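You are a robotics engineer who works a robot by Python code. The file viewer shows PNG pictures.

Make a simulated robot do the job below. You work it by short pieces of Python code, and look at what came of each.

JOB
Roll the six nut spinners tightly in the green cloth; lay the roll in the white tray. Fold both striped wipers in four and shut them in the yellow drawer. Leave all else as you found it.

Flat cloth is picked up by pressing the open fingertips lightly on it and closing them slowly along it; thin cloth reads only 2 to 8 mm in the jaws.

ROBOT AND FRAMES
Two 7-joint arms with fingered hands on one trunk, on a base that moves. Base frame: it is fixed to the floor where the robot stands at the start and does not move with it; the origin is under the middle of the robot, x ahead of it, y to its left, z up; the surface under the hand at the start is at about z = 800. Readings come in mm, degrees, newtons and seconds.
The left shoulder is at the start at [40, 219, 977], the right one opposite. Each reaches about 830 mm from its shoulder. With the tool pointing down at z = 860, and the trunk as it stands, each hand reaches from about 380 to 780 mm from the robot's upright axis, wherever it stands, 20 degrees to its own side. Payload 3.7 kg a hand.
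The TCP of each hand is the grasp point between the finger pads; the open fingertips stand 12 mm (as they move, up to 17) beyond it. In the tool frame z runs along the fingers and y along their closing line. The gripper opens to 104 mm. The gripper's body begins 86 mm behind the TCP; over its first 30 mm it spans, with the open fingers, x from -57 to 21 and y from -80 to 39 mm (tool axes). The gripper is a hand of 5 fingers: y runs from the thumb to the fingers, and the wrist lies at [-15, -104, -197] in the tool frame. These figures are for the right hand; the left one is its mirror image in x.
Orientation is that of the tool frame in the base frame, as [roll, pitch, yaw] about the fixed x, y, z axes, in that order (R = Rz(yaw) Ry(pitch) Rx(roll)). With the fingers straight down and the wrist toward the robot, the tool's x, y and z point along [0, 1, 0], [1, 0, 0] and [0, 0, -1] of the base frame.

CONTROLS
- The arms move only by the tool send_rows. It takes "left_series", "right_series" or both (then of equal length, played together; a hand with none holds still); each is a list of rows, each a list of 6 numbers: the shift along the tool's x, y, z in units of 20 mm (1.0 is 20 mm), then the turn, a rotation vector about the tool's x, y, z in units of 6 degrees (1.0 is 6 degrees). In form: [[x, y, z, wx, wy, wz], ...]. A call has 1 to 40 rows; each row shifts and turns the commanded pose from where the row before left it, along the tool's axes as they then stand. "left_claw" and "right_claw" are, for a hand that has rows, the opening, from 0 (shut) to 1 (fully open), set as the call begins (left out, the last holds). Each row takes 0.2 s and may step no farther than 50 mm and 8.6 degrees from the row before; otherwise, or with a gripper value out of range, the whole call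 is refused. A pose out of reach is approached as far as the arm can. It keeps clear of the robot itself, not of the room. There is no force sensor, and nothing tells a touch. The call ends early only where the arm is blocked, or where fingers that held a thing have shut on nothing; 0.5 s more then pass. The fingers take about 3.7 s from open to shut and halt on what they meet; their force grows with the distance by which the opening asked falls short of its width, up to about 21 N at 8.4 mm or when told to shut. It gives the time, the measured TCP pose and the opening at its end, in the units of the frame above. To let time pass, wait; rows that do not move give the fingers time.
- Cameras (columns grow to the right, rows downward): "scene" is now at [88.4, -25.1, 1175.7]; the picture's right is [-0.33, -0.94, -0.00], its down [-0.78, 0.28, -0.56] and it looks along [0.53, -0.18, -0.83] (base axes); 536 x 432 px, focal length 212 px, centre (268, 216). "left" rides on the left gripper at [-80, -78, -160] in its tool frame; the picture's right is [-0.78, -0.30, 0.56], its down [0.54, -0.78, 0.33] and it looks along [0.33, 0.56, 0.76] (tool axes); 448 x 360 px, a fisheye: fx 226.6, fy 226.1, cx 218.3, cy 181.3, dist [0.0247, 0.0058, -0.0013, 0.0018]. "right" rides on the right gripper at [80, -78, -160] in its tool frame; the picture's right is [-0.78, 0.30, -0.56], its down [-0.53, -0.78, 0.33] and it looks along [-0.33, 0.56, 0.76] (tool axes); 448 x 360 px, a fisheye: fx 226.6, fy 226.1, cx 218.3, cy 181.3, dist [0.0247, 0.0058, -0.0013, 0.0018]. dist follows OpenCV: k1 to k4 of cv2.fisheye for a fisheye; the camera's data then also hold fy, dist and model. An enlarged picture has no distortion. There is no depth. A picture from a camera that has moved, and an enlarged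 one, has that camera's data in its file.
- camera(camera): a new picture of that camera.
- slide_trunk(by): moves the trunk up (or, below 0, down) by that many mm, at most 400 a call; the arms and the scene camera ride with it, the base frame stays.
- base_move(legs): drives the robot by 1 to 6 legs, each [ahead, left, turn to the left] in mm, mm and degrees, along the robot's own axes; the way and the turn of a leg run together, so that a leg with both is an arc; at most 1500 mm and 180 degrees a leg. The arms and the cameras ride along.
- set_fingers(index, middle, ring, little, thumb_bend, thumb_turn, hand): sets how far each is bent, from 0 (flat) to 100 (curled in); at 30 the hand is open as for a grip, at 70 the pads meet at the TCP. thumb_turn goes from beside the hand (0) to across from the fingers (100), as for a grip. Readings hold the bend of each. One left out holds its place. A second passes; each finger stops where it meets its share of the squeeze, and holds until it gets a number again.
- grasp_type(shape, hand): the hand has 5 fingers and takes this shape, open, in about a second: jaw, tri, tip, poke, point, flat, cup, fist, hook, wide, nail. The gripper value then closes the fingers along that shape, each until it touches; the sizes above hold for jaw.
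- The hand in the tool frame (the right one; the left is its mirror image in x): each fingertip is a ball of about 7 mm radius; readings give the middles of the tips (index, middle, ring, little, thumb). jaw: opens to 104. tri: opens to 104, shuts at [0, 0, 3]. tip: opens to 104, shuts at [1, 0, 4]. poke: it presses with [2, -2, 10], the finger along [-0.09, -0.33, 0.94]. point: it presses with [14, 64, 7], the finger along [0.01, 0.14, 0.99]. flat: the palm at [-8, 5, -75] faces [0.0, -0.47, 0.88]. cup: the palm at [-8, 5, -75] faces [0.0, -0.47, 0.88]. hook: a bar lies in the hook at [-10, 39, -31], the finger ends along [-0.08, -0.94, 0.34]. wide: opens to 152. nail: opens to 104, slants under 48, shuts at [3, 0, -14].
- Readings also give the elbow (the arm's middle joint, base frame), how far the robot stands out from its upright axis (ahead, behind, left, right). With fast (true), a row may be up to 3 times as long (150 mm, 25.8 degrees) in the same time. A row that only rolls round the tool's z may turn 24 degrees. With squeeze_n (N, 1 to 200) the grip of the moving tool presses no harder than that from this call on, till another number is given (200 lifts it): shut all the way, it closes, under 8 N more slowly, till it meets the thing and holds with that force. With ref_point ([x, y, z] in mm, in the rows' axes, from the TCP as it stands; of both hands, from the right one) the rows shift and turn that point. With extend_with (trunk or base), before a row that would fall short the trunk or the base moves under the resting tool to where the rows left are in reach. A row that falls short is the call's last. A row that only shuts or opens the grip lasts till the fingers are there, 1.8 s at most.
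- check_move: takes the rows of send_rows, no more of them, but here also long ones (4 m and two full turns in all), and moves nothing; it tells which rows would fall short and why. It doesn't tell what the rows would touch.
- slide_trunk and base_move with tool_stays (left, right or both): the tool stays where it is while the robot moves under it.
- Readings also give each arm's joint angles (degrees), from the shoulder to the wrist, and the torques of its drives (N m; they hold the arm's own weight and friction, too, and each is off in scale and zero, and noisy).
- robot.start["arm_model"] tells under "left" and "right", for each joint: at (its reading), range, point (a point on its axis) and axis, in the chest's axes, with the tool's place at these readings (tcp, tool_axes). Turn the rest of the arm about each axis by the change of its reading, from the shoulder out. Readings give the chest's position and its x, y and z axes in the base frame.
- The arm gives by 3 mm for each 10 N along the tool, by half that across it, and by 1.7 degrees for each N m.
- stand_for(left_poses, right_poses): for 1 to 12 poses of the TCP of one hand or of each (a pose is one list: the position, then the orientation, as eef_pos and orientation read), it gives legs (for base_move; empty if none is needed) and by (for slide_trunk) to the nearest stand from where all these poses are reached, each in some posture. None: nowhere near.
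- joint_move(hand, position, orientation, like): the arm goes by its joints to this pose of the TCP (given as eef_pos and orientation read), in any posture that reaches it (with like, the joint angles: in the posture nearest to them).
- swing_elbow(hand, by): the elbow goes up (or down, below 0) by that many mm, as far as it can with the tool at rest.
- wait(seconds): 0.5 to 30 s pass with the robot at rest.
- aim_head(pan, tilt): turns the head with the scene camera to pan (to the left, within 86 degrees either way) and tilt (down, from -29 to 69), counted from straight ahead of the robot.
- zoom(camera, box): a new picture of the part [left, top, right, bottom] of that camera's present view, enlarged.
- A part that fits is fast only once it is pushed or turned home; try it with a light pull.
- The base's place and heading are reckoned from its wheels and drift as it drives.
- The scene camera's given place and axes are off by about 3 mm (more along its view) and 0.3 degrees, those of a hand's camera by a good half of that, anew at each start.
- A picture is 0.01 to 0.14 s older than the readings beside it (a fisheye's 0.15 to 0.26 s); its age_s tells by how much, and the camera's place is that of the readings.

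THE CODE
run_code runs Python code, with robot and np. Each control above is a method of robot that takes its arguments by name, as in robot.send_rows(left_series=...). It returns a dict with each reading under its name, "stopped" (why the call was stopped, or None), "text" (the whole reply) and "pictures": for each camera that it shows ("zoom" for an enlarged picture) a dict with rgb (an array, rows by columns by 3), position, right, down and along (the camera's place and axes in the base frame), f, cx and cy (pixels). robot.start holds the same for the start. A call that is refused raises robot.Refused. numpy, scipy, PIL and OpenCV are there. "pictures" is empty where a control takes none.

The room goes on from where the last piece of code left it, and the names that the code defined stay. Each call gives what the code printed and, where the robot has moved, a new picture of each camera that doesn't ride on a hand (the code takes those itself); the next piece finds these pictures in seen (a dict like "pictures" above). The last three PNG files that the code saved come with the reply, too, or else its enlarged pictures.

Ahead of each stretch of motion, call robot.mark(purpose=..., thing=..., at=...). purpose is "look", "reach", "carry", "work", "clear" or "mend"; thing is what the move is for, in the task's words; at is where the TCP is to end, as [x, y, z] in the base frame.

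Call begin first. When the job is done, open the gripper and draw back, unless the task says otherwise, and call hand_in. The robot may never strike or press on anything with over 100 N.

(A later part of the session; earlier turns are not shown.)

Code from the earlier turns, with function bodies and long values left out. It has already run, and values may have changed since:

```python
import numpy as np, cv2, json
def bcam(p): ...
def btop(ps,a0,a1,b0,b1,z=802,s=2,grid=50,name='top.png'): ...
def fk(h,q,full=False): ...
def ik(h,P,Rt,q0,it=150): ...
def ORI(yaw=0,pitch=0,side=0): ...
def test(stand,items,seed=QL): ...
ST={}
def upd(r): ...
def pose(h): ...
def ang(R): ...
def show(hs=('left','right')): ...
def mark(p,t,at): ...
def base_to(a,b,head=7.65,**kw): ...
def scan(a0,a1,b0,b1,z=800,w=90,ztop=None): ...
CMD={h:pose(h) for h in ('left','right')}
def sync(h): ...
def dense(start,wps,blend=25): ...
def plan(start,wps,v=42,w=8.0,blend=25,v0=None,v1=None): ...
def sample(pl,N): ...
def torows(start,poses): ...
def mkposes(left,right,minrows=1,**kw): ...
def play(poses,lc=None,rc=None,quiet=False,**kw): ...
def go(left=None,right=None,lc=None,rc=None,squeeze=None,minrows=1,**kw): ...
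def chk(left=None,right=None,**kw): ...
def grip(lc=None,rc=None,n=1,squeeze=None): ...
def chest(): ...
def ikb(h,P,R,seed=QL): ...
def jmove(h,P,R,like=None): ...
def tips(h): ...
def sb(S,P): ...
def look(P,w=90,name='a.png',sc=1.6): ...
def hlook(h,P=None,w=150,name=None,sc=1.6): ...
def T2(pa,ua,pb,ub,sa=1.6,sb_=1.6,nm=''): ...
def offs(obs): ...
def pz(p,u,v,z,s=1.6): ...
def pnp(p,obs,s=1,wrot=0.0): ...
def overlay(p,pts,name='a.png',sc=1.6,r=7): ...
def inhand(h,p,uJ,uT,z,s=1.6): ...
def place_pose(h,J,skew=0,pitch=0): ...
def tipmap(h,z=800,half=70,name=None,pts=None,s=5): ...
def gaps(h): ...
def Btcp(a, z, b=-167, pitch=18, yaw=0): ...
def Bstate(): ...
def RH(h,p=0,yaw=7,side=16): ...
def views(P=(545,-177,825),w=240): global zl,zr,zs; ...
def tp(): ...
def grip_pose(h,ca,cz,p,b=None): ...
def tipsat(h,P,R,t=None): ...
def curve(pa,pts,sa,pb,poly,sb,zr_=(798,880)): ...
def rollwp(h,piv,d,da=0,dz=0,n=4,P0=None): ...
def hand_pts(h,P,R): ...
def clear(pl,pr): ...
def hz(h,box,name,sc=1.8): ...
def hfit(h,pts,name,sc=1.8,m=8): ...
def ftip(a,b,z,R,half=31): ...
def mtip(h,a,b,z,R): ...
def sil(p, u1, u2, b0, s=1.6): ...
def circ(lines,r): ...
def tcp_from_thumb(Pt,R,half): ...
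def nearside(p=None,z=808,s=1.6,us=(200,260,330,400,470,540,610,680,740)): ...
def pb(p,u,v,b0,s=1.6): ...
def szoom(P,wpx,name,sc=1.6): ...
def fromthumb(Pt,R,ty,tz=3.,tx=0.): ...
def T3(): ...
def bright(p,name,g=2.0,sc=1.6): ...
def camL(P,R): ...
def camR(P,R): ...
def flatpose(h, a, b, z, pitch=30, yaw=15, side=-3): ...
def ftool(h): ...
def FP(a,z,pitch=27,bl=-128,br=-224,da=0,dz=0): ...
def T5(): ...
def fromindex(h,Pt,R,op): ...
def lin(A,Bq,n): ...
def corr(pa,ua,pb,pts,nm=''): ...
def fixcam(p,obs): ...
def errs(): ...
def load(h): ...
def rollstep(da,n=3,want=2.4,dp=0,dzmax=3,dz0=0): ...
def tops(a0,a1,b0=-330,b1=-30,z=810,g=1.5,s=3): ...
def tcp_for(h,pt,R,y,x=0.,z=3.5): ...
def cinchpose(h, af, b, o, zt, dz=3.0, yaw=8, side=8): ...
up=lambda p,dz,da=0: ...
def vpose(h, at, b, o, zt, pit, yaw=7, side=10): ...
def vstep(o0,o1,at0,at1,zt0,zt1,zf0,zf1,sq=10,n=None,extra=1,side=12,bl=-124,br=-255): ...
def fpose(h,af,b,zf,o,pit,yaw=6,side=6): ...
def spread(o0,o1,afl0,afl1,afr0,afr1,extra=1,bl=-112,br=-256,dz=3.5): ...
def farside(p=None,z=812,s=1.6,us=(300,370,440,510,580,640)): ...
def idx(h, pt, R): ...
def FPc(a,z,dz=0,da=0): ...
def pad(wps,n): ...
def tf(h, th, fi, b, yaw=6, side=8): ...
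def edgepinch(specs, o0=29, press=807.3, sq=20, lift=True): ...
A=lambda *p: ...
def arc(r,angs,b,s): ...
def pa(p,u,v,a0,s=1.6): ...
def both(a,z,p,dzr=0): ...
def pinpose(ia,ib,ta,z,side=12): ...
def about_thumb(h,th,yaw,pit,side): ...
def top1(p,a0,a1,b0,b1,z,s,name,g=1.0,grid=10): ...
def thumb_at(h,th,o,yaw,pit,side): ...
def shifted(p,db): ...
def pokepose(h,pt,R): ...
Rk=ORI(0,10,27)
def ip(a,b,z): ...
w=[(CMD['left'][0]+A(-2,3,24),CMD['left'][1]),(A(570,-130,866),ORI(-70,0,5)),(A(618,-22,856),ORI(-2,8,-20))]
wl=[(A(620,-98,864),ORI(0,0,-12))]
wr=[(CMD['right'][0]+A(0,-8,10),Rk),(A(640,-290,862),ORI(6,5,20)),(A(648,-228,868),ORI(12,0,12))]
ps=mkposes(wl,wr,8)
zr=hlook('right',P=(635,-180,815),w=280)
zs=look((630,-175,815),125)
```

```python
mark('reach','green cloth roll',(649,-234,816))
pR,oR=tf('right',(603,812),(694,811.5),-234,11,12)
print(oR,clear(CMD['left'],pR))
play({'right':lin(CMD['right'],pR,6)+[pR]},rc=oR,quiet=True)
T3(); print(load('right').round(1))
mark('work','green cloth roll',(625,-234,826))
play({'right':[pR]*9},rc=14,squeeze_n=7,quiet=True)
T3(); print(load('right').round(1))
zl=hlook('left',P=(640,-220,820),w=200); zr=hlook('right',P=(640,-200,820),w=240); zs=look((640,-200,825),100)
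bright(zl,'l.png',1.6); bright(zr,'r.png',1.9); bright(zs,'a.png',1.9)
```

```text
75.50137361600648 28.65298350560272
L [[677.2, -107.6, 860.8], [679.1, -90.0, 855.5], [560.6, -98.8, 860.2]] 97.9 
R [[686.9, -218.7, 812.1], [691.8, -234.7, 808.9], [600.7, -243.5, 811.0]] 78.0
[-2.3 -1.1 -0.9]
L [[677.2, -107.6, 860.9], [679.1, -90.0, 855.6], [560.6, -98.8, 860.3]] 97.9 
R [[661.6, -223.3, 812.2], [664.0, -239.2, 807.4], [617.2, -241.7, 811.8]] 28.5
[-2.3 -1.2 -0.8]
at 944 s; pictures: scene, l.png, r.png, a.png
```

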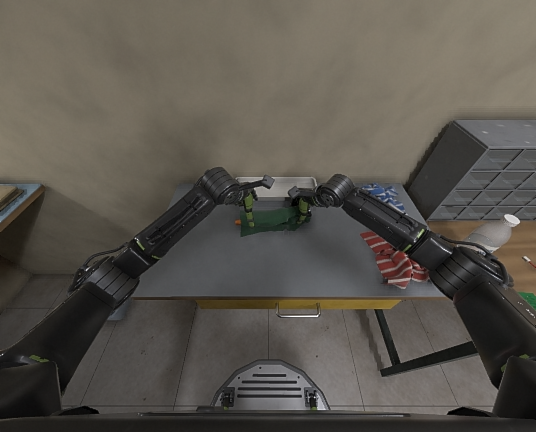

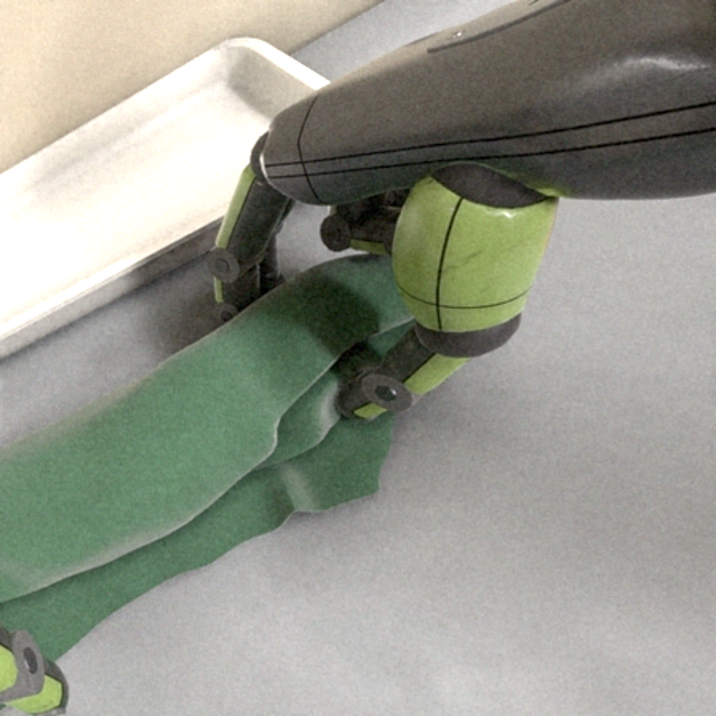

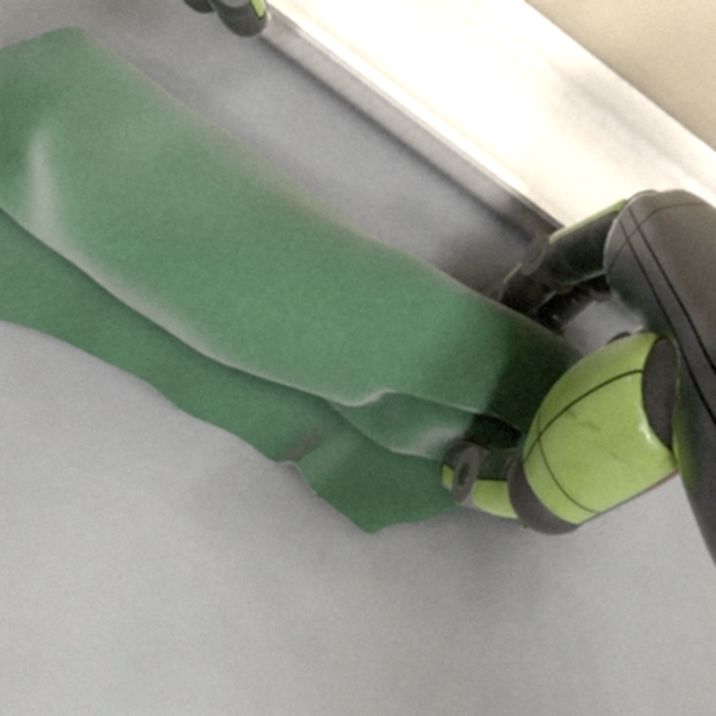

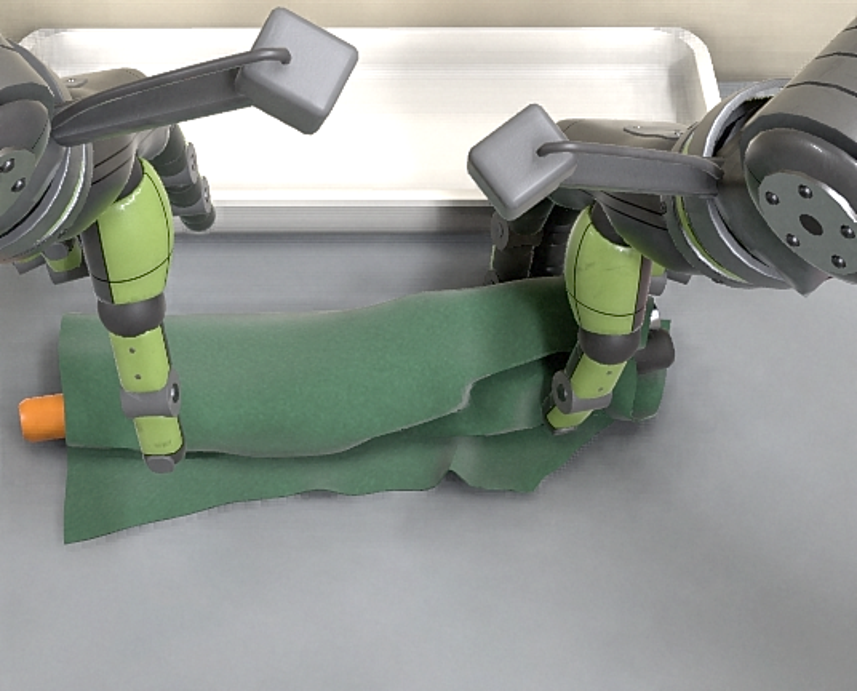

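```python
pr=[]; n=7
for k in range(1,n+1):
    t=k/n
    pr.append(about_thumb('right',(619-14*t,-240.5,812.5+2.5*min(1,2*t)),11-5*t,36*t,12))
play({'right':pr+pr[-1:]},quiet=True)
T3(); print(load('right').round(1))
zl=hlook('left',P=(630,-220,820),w=200); zr=hlook('right',P=(625,-200,820),w=240); zs=look((635,-200,825),100)
bright(zl,'l.png',1.6); bright(zr,'r.png',1.9); bright(zs,'a.png',1.9)
```

```text
L [[677.4, -107.5, 860.8], [679.3, -89.9, 855.5], [560.9, -98.7, 860.2]] 97.9 
R [[639.6, -228.0, 841.9], [643.2, -244.4, 839.4], [602.8, -241.6, 814.2]] 28.1
[-2.2 -1.  -0.9]
at 949 s; pictures: scene, l.png, r.png, a.png
```

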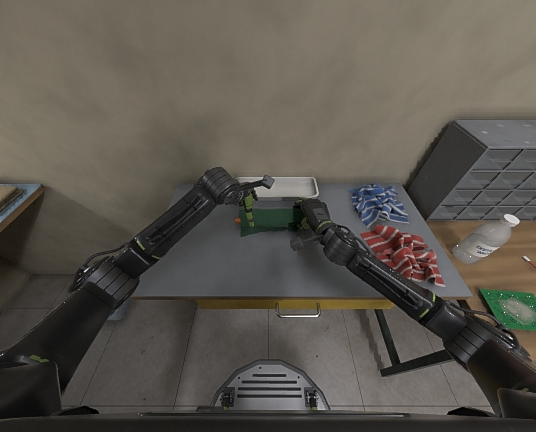

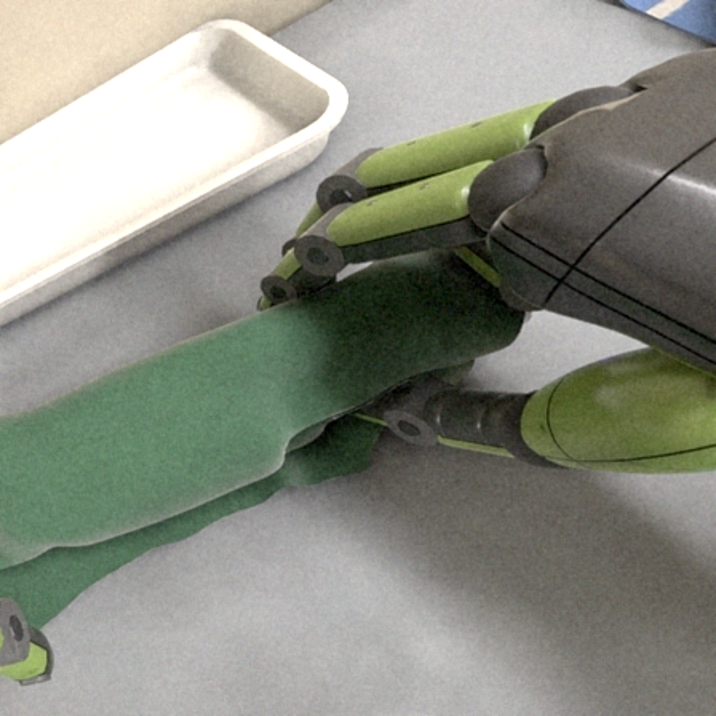

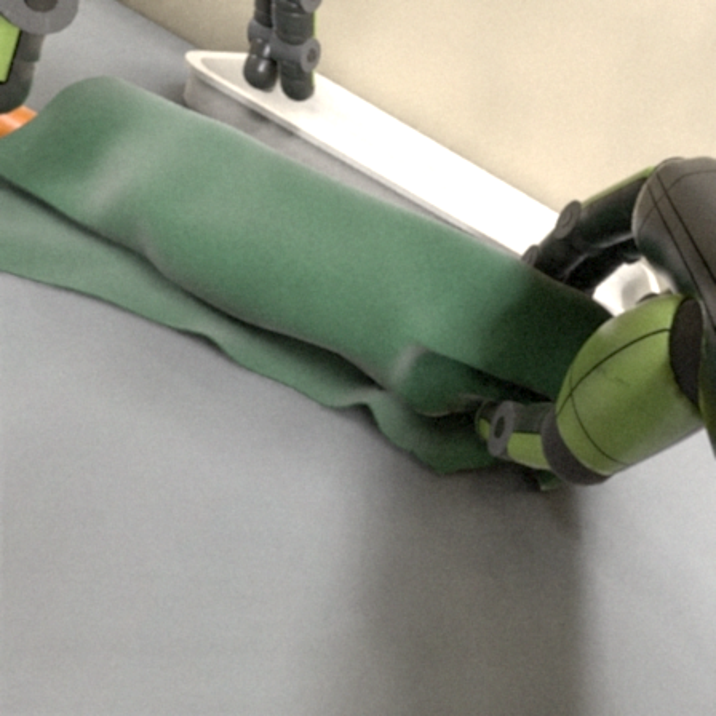

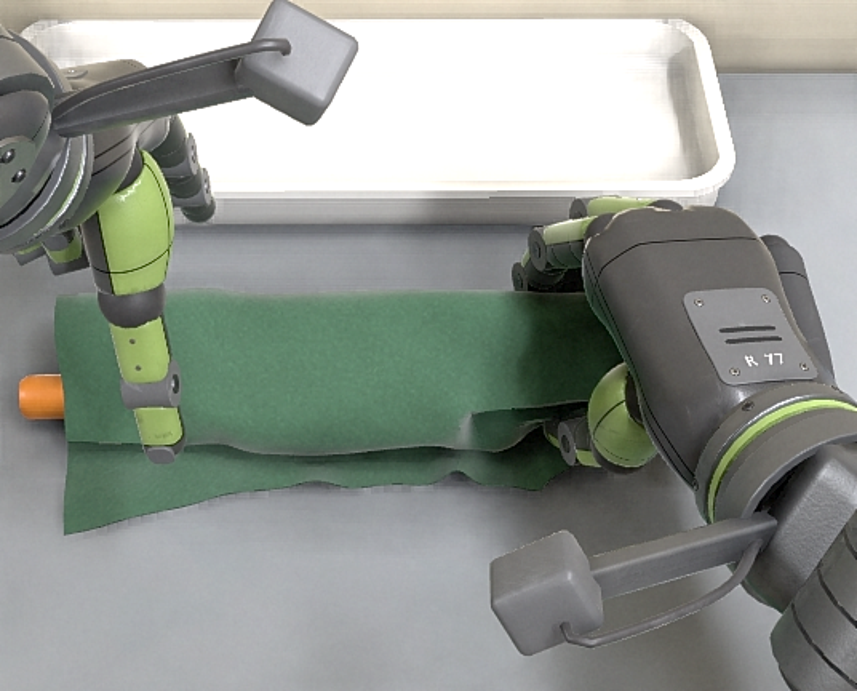

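```python
pr=[]; n=9
for k in range(1,n+1):
    t=k/n; d=46.5+(92-46.5)*t; an=np.radians(35*(1-t**1.7)); at=603-24*t
    p,o=tf('right',(at,814-2*t),(at+d*np.cos(an),814-2*t+d*np.sin(an)),-236,6,12); pr.append(p)
pL,oL=tf('left',(579,812),(665,811),-102,4,12)
pl=[CMD['left']]*3+lin(CMD['left'],pL,6)
print(o,oL,[round(clear(a,b)) for a,b in zip(pl,pr)])
mark('reach','green cloth roll',pr[-1][0])
play({'left':pl+pl[-1:],'right':pr+pr[-1:]},lc=oL,rc=o,quiet=True)
T3(); print(load('left').round(1),load('right').round(1))
zl=hlook('left',P=(622,-170,815),w=260); zr=hlook('right',P=(622,-180,815),w=260); zs=look((625,-170,825),110)
bright(zl,'l.png',1.6); bright(zr,'r.png',1.9); bright(zs,'a.png',1.9)
```

```text
76.5 70.50581375697809 [102, 96, 87, 72, 55, 39, 24, 11, 5]
L [[663.5, -115.2, 812.2], [664.5, -97.6, 807.7], [579.9, -100.2, 810.3]] 71.0 
R [[665.7, -224.1, 813.0], [668.9, -240.6, 808.6], [575.1, -241.6, 811.6]] 77.2
[ 0.1 -0.7 -1. ] [-2.9 -1.2 -0.7]
at 951 s; pictures: scene, l.png, r.png, a.png
```

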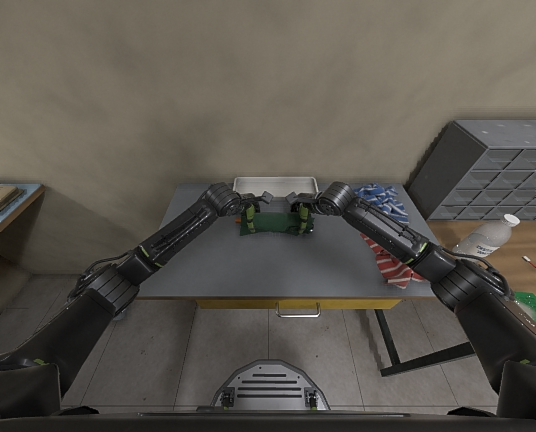

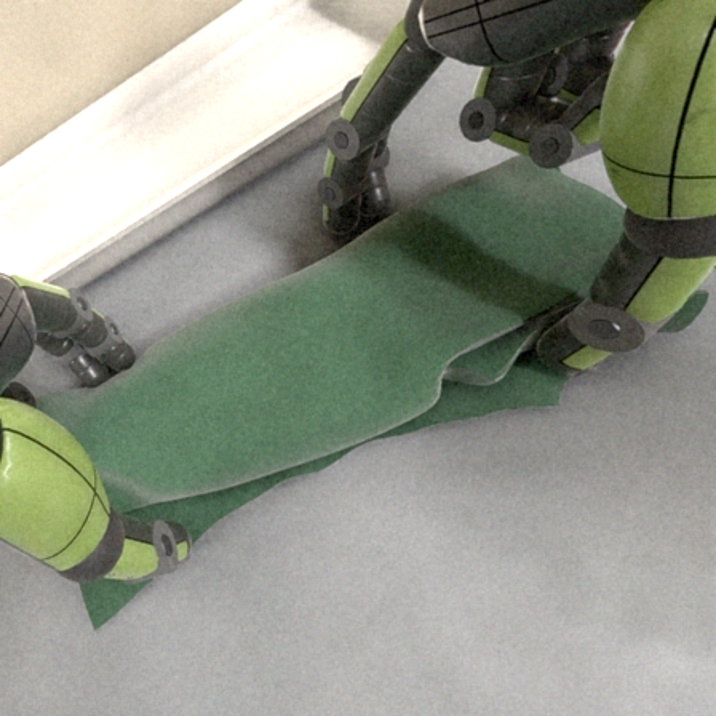

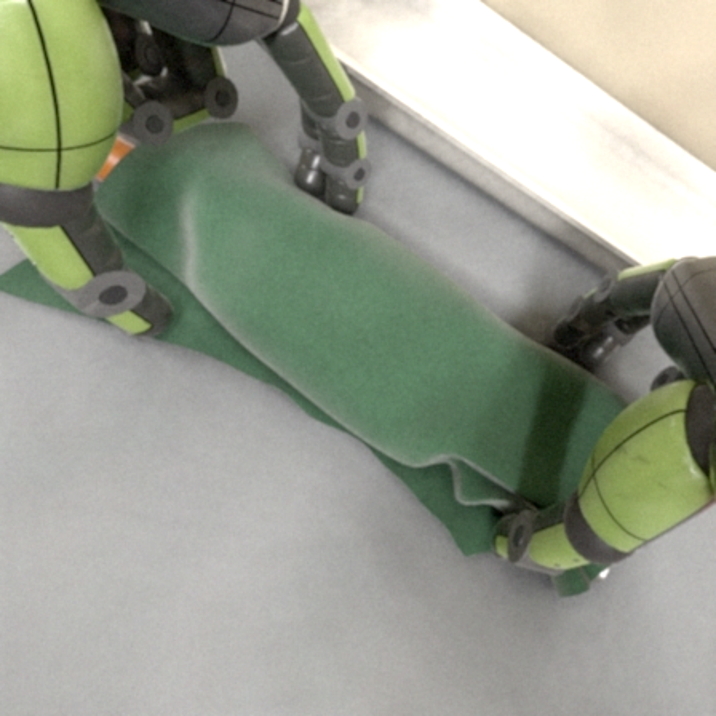

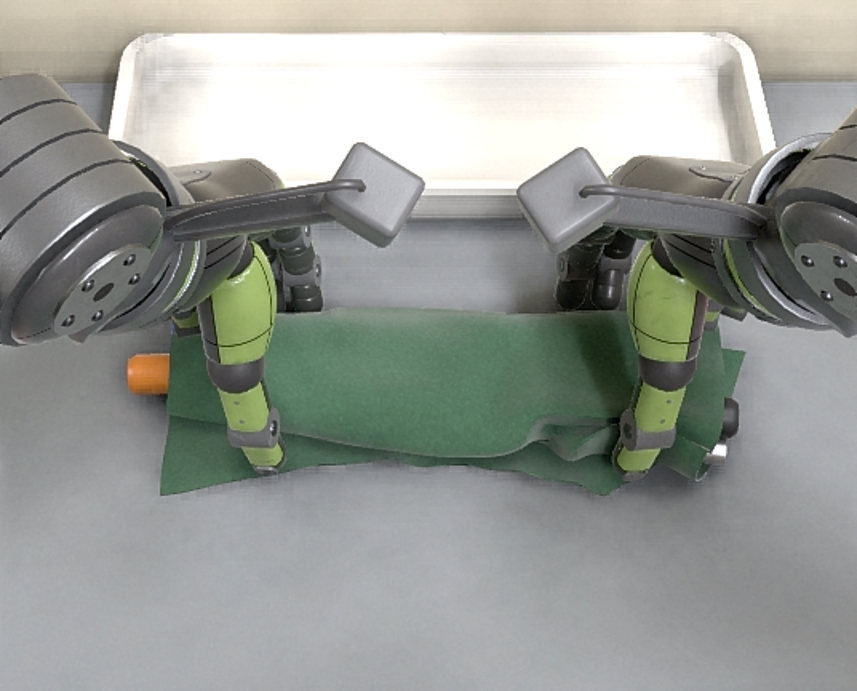

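```python
z2=look((620,-280,815),40,name='b.png'); bright(z2,'b.png',2.3)
top1(zs,550,690,-320,-30,812,3,'t1.png',g=1.9,grid=20); top1(zl,550,690,-320,-30,812,3,'t2.png',g=1.6,grid=20)
```

```text
at 951 s; pictures: b.png, t1.png, t2.png
```

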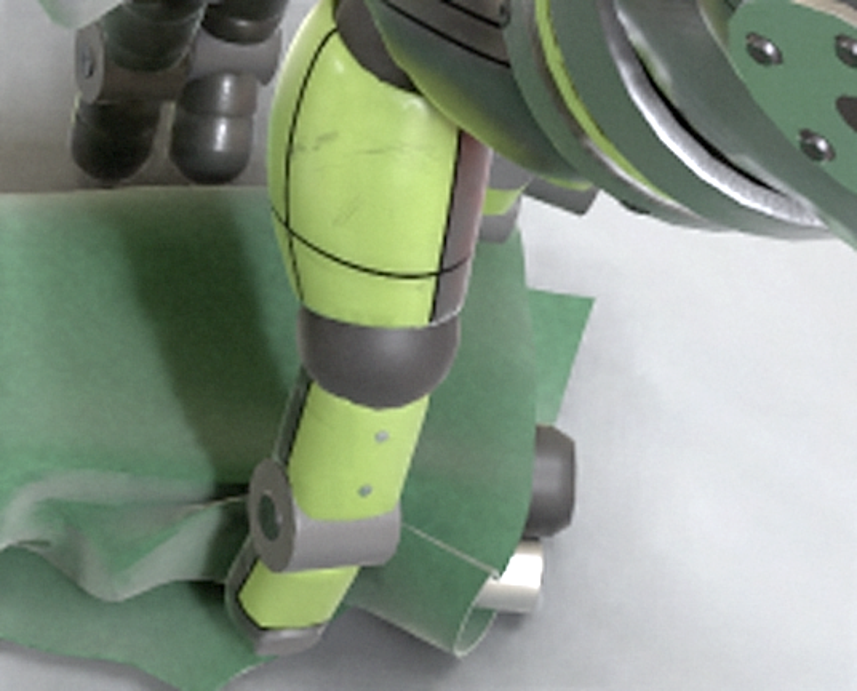

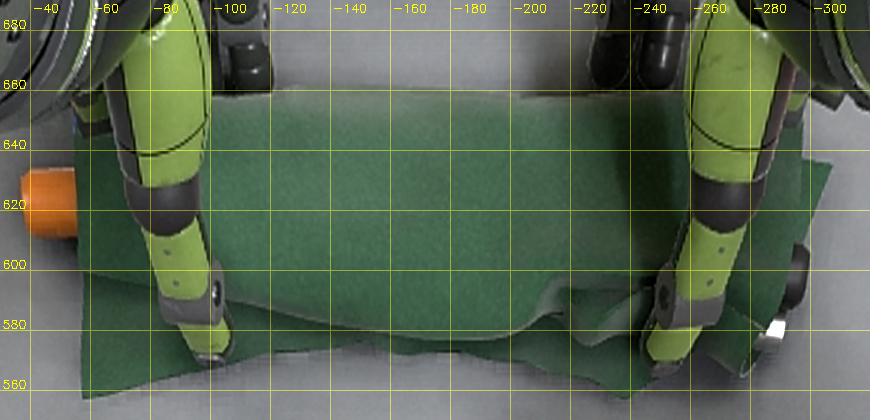

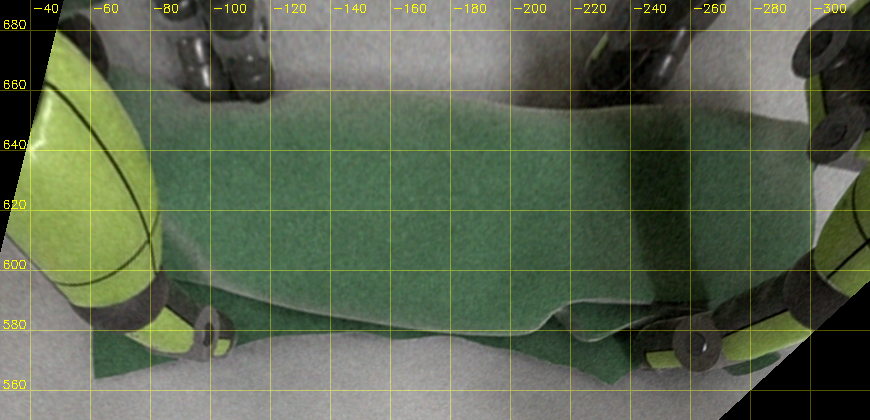

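```python
Po=pz(zs,133,374,815); print(Po)
a_=float(Po[0]-2)
mark('mend','orange nut spinner',thumb_at('left',(a_,-55,815),45,-2,15,-22)[0])
wl=[up(CMD['left'],42),thumb_at('left',(a_-12,-26,852),45,-2,12,-20),thumb_at('left',(a_,-22,815.5),45,-2,15,-22)]
go(left=wl,lc=45,minrows=11)
p2=thumb_at('left',(a_,-52,815.5),45,-2,15,-22)
zl=hlook('left',P=(622,-50,815),w=130); zs=look((625,-170,825),125); bright(zl,'l.png',1.6); bright(zs,'a.png',1.9); T3()
```

```text
[619.70946769 -40.48880021 815.        ]
left 11 rows -> [646.4 -23.3 824.2] [ -1.8  15.1 -21.8] err [-0.4 -0.9 -1.2] 0.3 open 44.9
L [[676.1, -34.1, 831.5], [676.9, -16.8, 824.5], [617.9, -22.1, 813.6]] 44.9 
R [[666.2, -223.8, 813.1], [669.4, -240.3, 808.7], [575.5, -241.4, 811.5]] 76.8
at 955 s; pictures: scene, l.png, a.png
```

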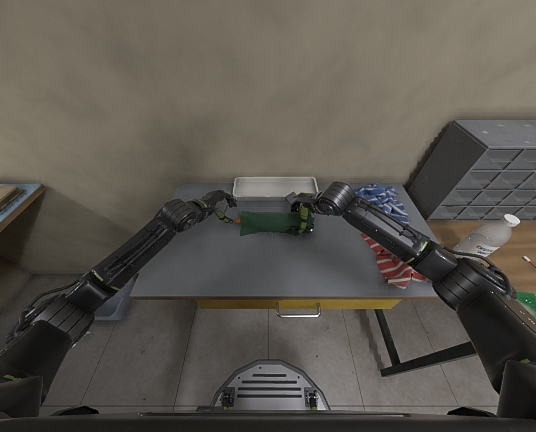

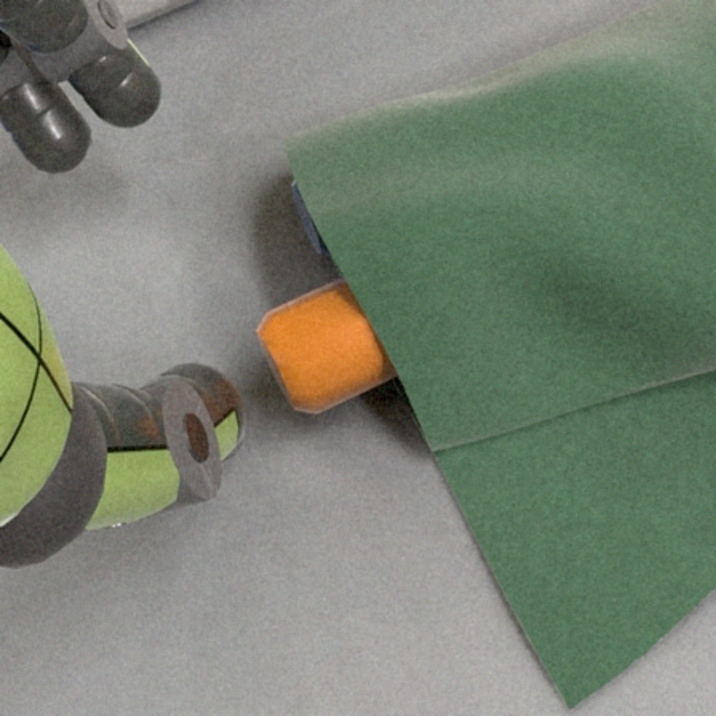

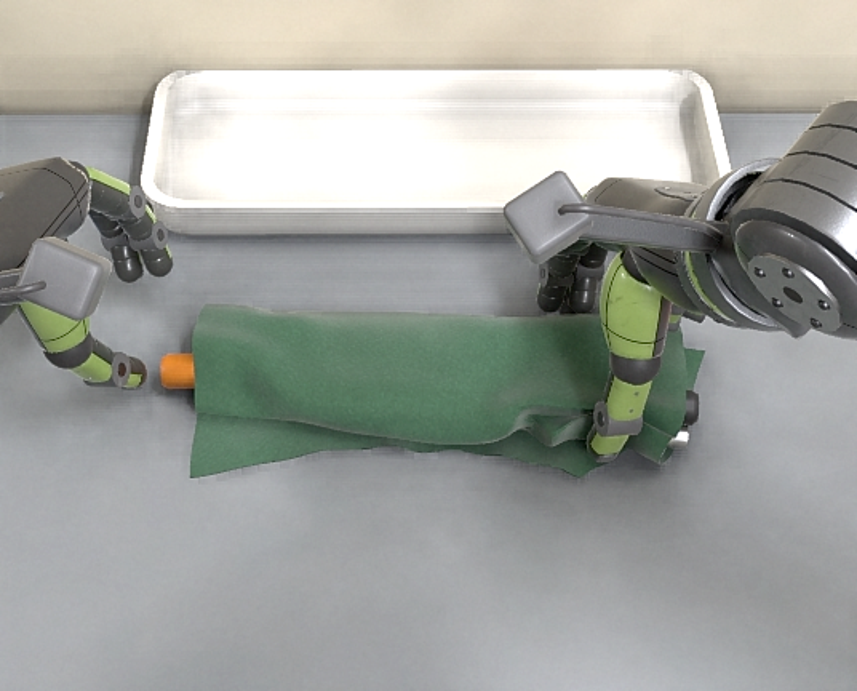

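```python
print(pz(zl,280,370,814))
p1=thumb_at('left',(620,-28,815.5),45,-2,15,-22); p2=thumb_at('left',(620,-55,815.5),45,-2,15,-22)
play({'left':lin(CMD['left'],p1,1)+lin(p1,p2,6)+[p2]},quiet=True)
T3(); print(load('left').round(1))
zl=hlook('left',P=(622,-70,815),w=130); zs=look((625,-170,825),125); bright(zl,'l.png',1.6); bright(zs,'a.png',1.9)
```

```text
[618.94860563 -39.85937439 814.        ]
L [[679.0, -67.9, 831.5], [679.9, -50.6, 824.5], [619.7, -57.8, 813.9]] 45.6 
R [[666.3, -223.9, 813.0], [669.5, -240.5, 808.6], [575.6, -241.5, 811.4]] 76.8
[ 0.4 -2.  -1.4]
at 956 s; pictures: scene, l.png, a.png
```

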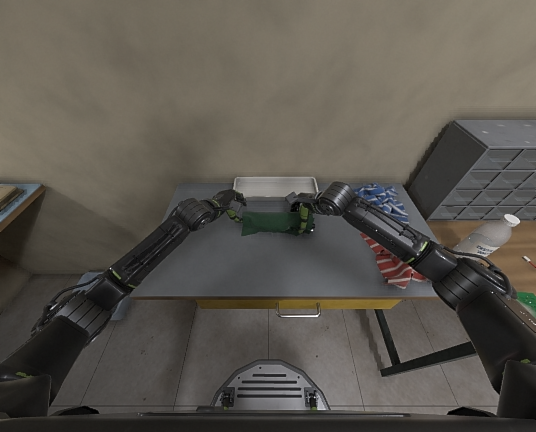

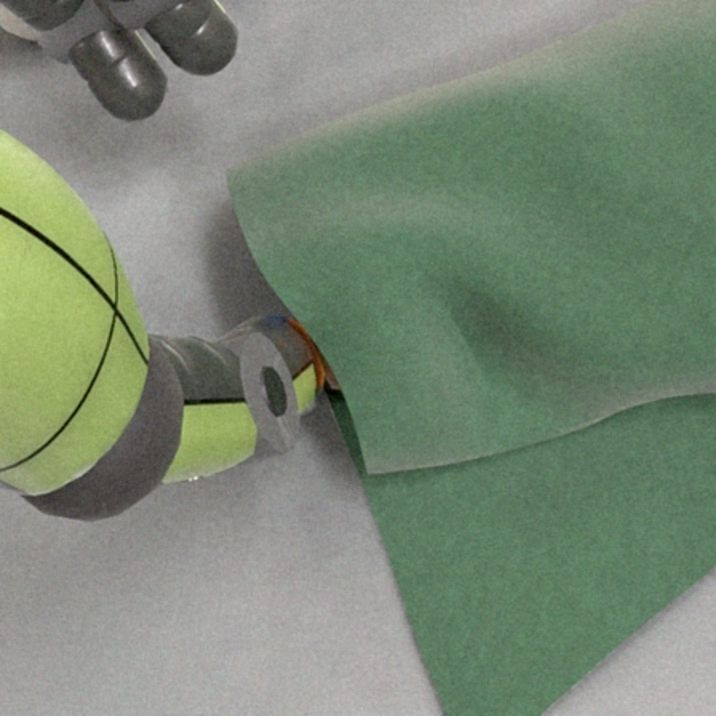

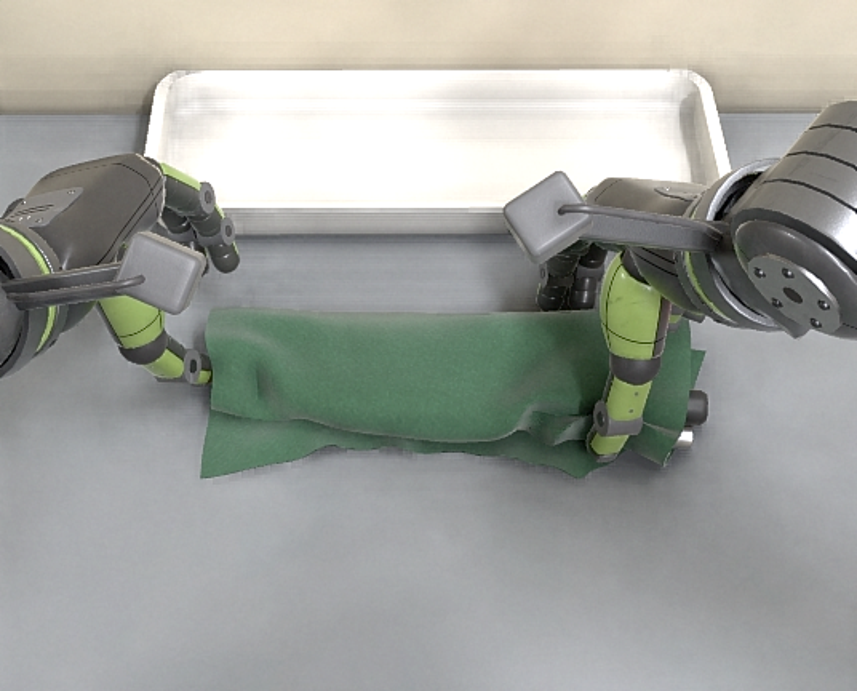

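```python
mark('reach','green cloth tail',(570,-150,864))
wl=[(CMD['left'][0]+A(0,10,4),CMD['left'][1]),(A(630,-50,866),ORI(-12,8,-14)),(A(570,-150,866),ORI(-84,0,8))]
wr=[up(CMD['right'],44),(A(650,-318,860),ORI(0,10,26))]
ps=mkposes(wl,wr,14); print(min(clear(a,b) for a,b in zip(ps['left'],ps['right'])))
play(ps,quiet=True)
upd(robot.grasp_type(shape='tip',hand='left')); upd(robot.grasp_type(shape='poke',hand='right'))
zr=hlook('right',P=(625,-270,810),w=170); zs=look((620,-180,812),110); zl=hlook('left',P=(595,-190,812),w=260)
top1(zr,550,690,-325,-205,804,6,'t1.png',g=2.0); top1(zl,540,680,-320,-40,803,3,'t2.png',g=1.6,grid=20); top1(zs,540,680,-320,-40,803,3,'t3.png',g=1.9,grid=20)
```

```text
79.06941436883253
at 964 s; pictures: scene, t1.png, t2.png, t3.png
```

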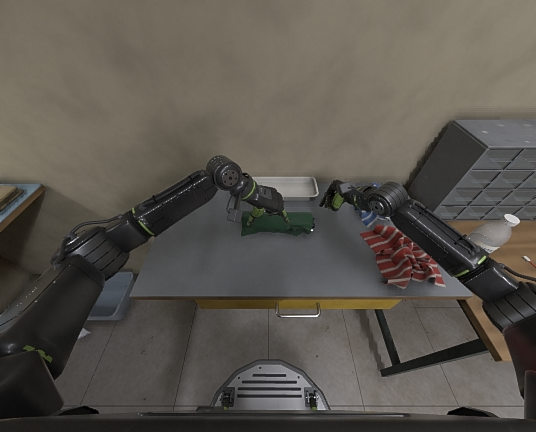

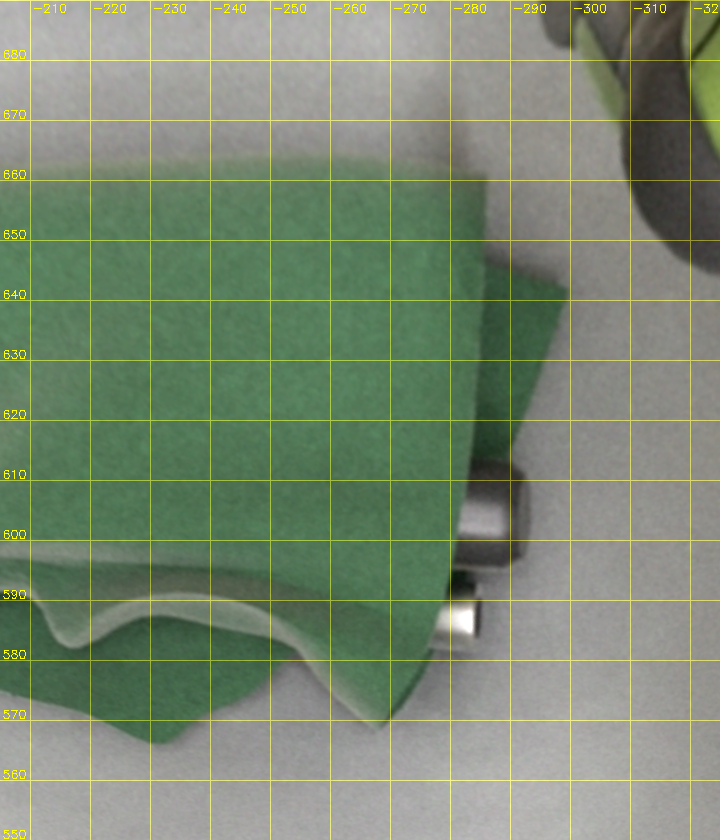

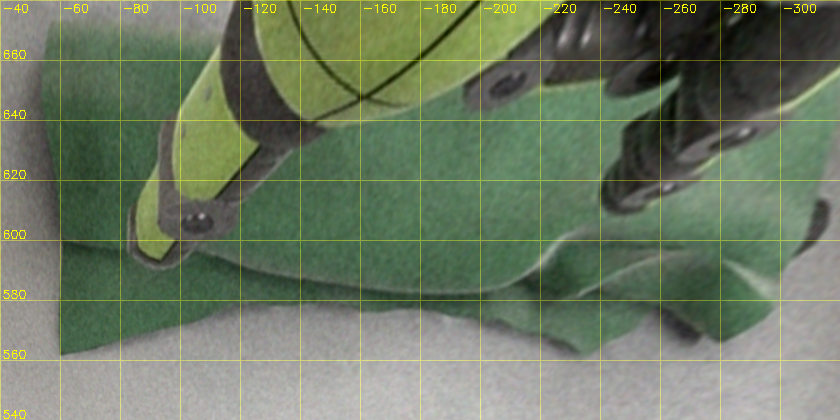

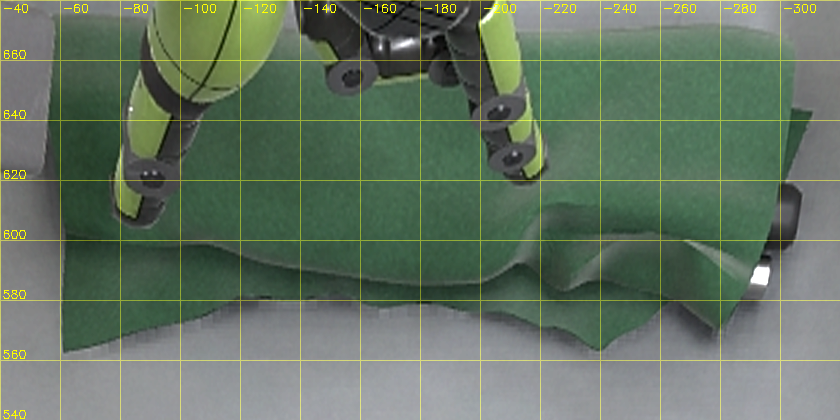

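```python
w=[pinpose(566,-232,570,835),pinpose(568,-237,576,815),pinpose(573,-237,584,813),pinpose(573,-237,584,804.5)]
print(ang(w[-1][1]))
ps=lin(CMD['left'],w[0],3)+lin(w[0],w[1],2)+lin(w[1],w[2],2)+lin(w[2],w[3],3)+[w[3]]
print(robot.check_move(left_series=torows(CMD['left'],ps))['text'][:400]); print(ST['left_joint angles'])
print([j['range'] for j in robot.start['arm_model']['left']['joints']] if 'joints' in robot.start['arm_model']['left'] else robot.start['arm_model']['left'].keys())
```

```text
[-95.5   0.   12. ]
every row is in reach
left fingertips at the last pose, as now bent (base frame): [[600.0, -160.0, 803.0], [596.0, -101.0, 854.0], [610.0, -98.0, 866.0], [619.0, -96.0, 874.0], [595.0, -46.0, 804.0]]
[61.6, 22.6, -63.2, 86.3, 75.0, -66.1, -33.5]
dict_keys(['at', 'range', 'point', 'axis', 'slides', 'tcp', 'tool_axes'])
at 966 s; pictures: scene
```

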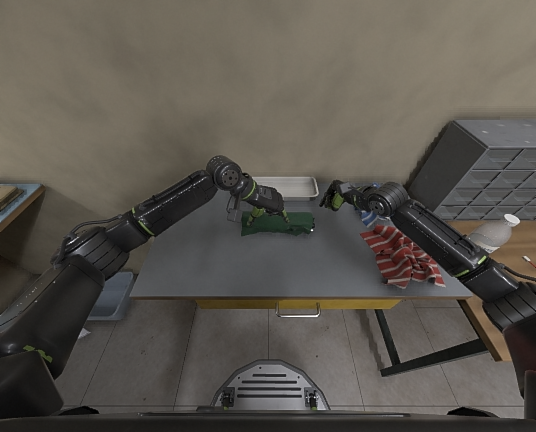

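```python
mark('work','green cloth tail',w[-1][0])
pr=lin(CMD['right'],ip(639,-297,832),4)+lin(ip(639,-297,832),ip(638,-292.5,815),3)+[ip(638,-292.5,811),ip(638,-292.5,807),ip(638,-292.5,803.8),ip(638,-292.5,803.8)]
print(len(ps),len(pr),min(clear(a,b) for a,b in zip(ps,pr)))
play({'left':ps,'right':pr},lc=104,squeeze_n=200,quiet=True)
print(tips('right')[0].round(1),load('right').round(1), tips('left')[[0,4]].round(1), load('left').round(1))
zr=hlook('right',P=(625,-270,810),w=170); zs=look((620,-200,812),100)
bright(zr,'r.png',2.0); bright(zs,'a.png',2.0); top1(zr,550,690,-325,-205,804,6,'t1.png',g=2.0)
```

```text
11 11 49.01835381257038
[ 636.  -292.2  807.6] [-1.9  0.5  3.4] [[ 573.4 -242.9  806.6]
 [ 583.9 -124.1  805.9]] [ 0.4 -1.3  0.4]
at 969 s; pictures: scene, r.png, a.png, t1.png
```

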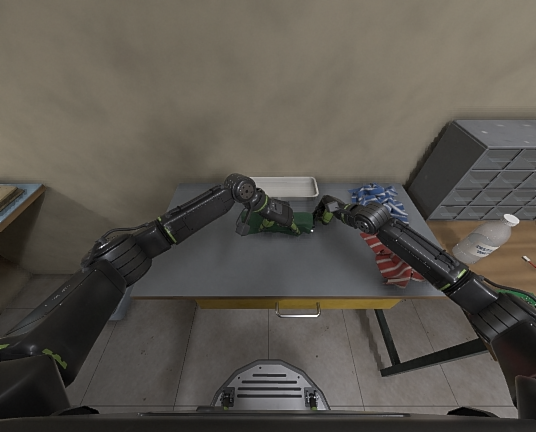

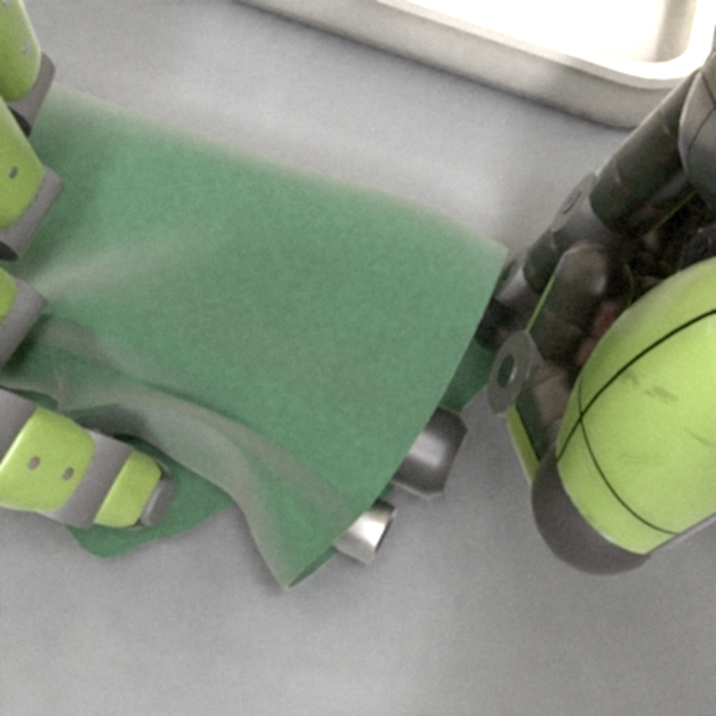

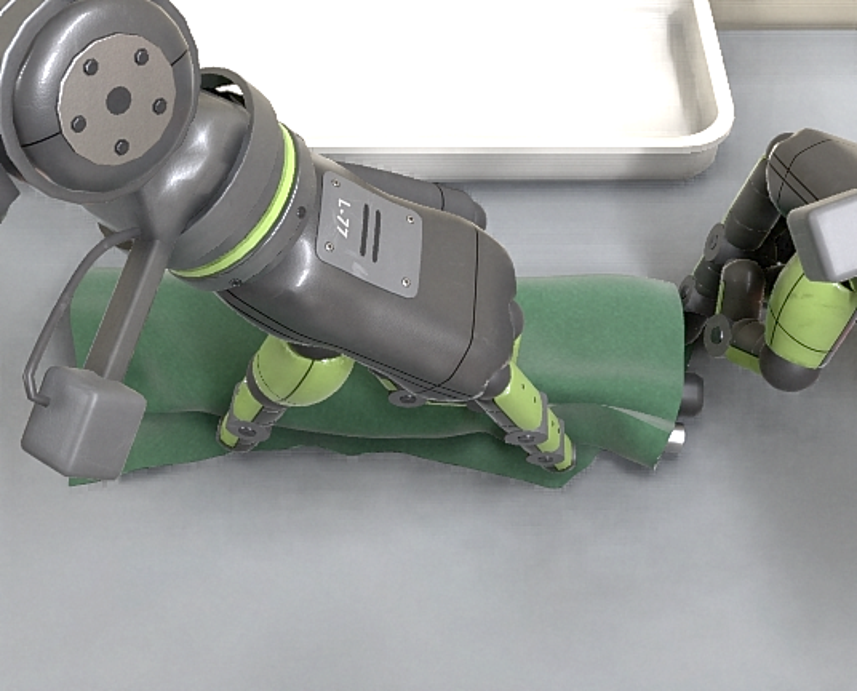

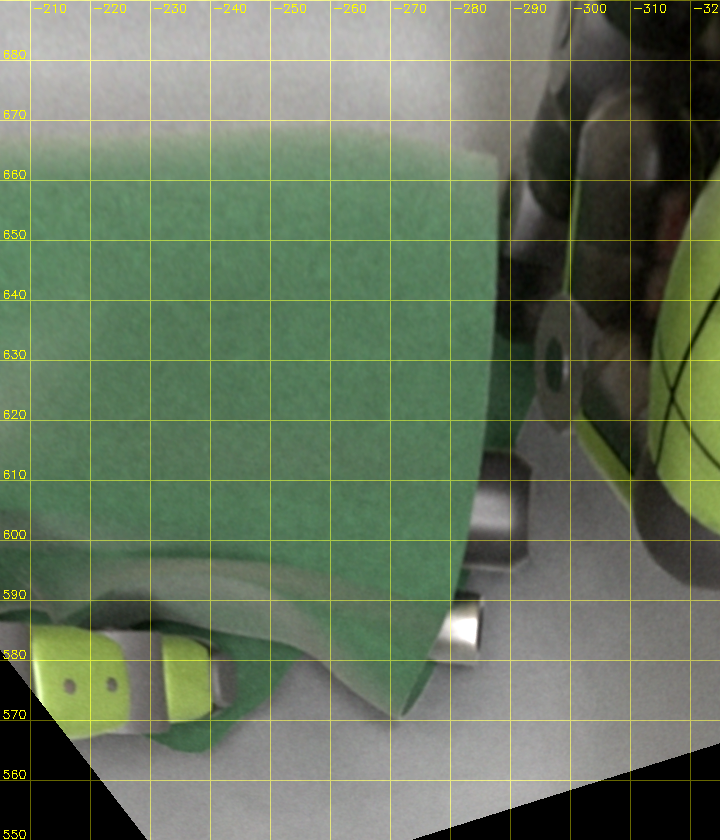

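```python
pL=(CMD['left'][0]+A(0.5,2,-1.8),CMD['left'][1])
mark('work','green cloth inner corner',ip(670,-297,803.8)[0])
pr=[CMD['right']]*2+lin(CMD['right'],ip(670,-297,803.8),8)+[ip(670,-297,803.8)]
play({'left':[pL]*len(pr),'right':pr},quiet=True)
print(tips('right')[0].round(1),load('right').round(1), tips('left')[[0,4]].round(1), load('left').round(1))
zr=hlook('right',P=(640,-260,810),w=180); zs=look((630,-200,812),100)
bright(zr,'r.png',2.0); bright(zs,'a.png',2.0); top1(zr,550,710,-325,-195,812,5,'t1.png',g=2.0)
```

```text
[ 668.4 -297.2  808.5] [-3.   0.4  3.4] [[ 574.6 -235.   806.9]
 [ 583.4 -128.4  807.3]] [ 0.7 -3.4  3.9]
at 972 s; pictures: scene, r.png, a.png, t1.png
```

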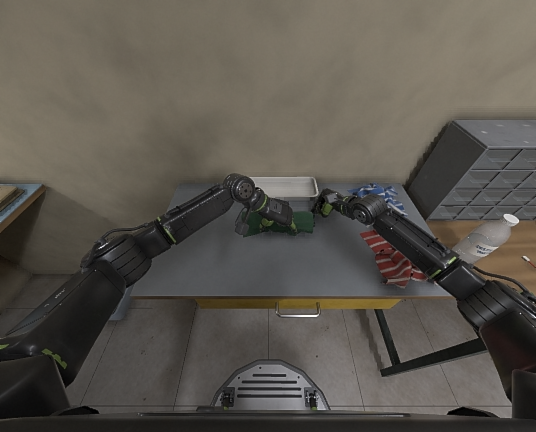

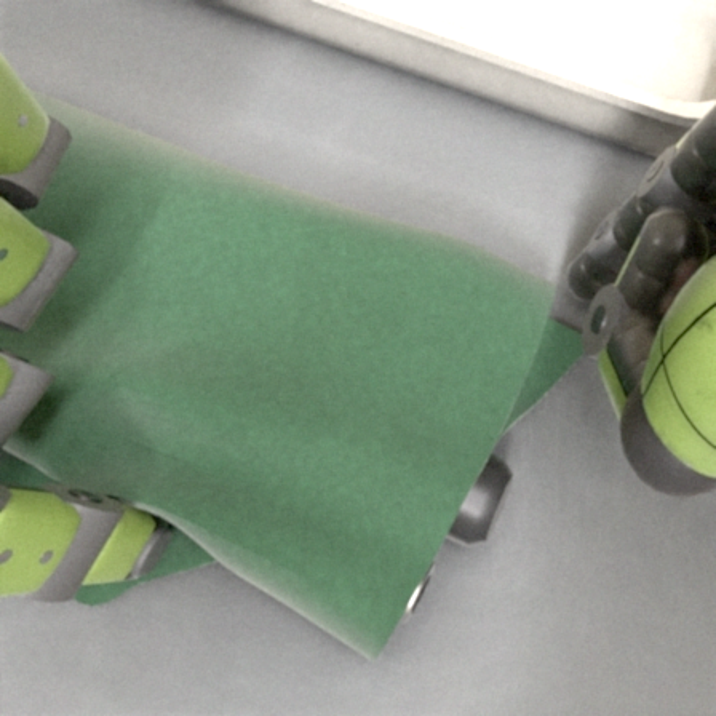

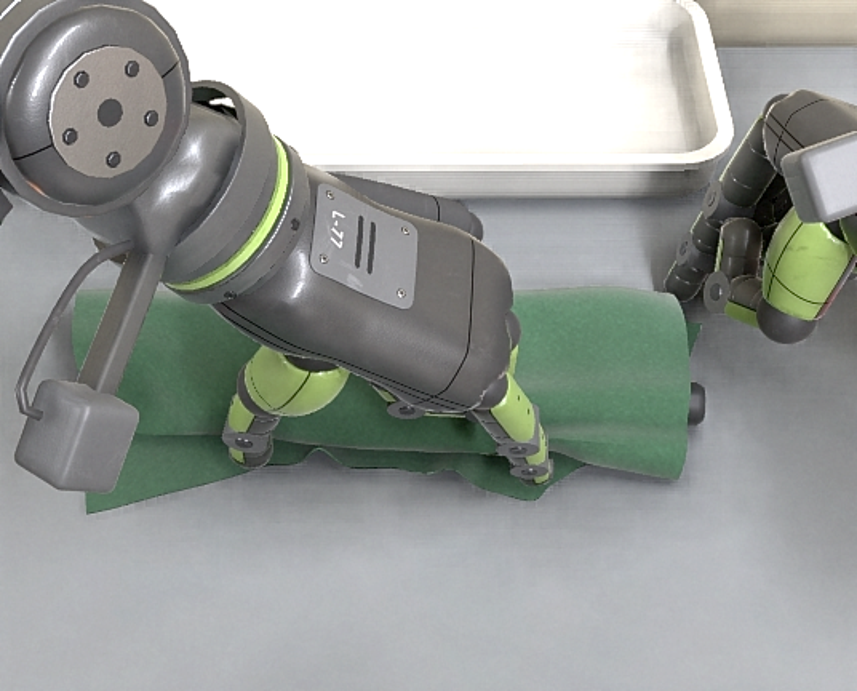

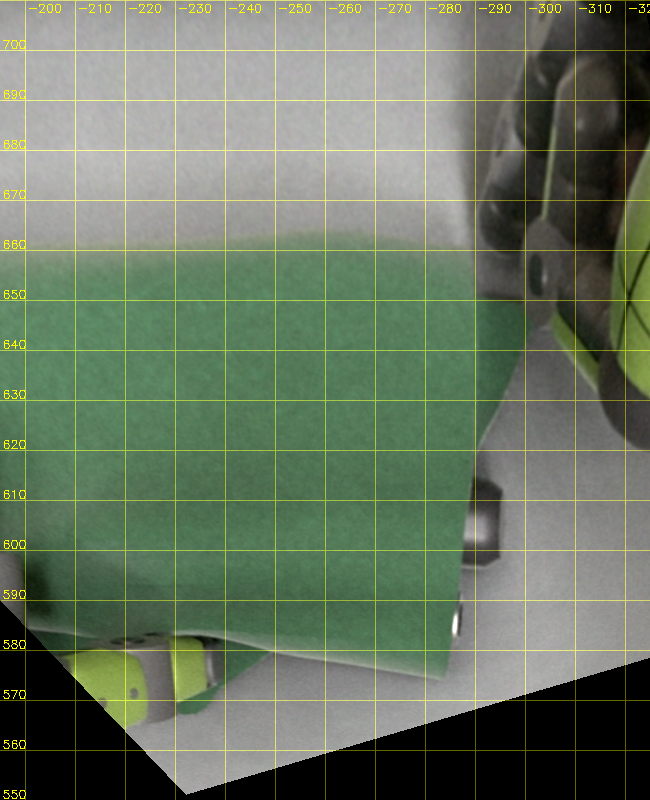

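```python
top1(zr,610,680,-315,-265,804,10,'t1.png',g=2.0,grid=5)
```

```text
at 972 s; pictures: t1.png
```

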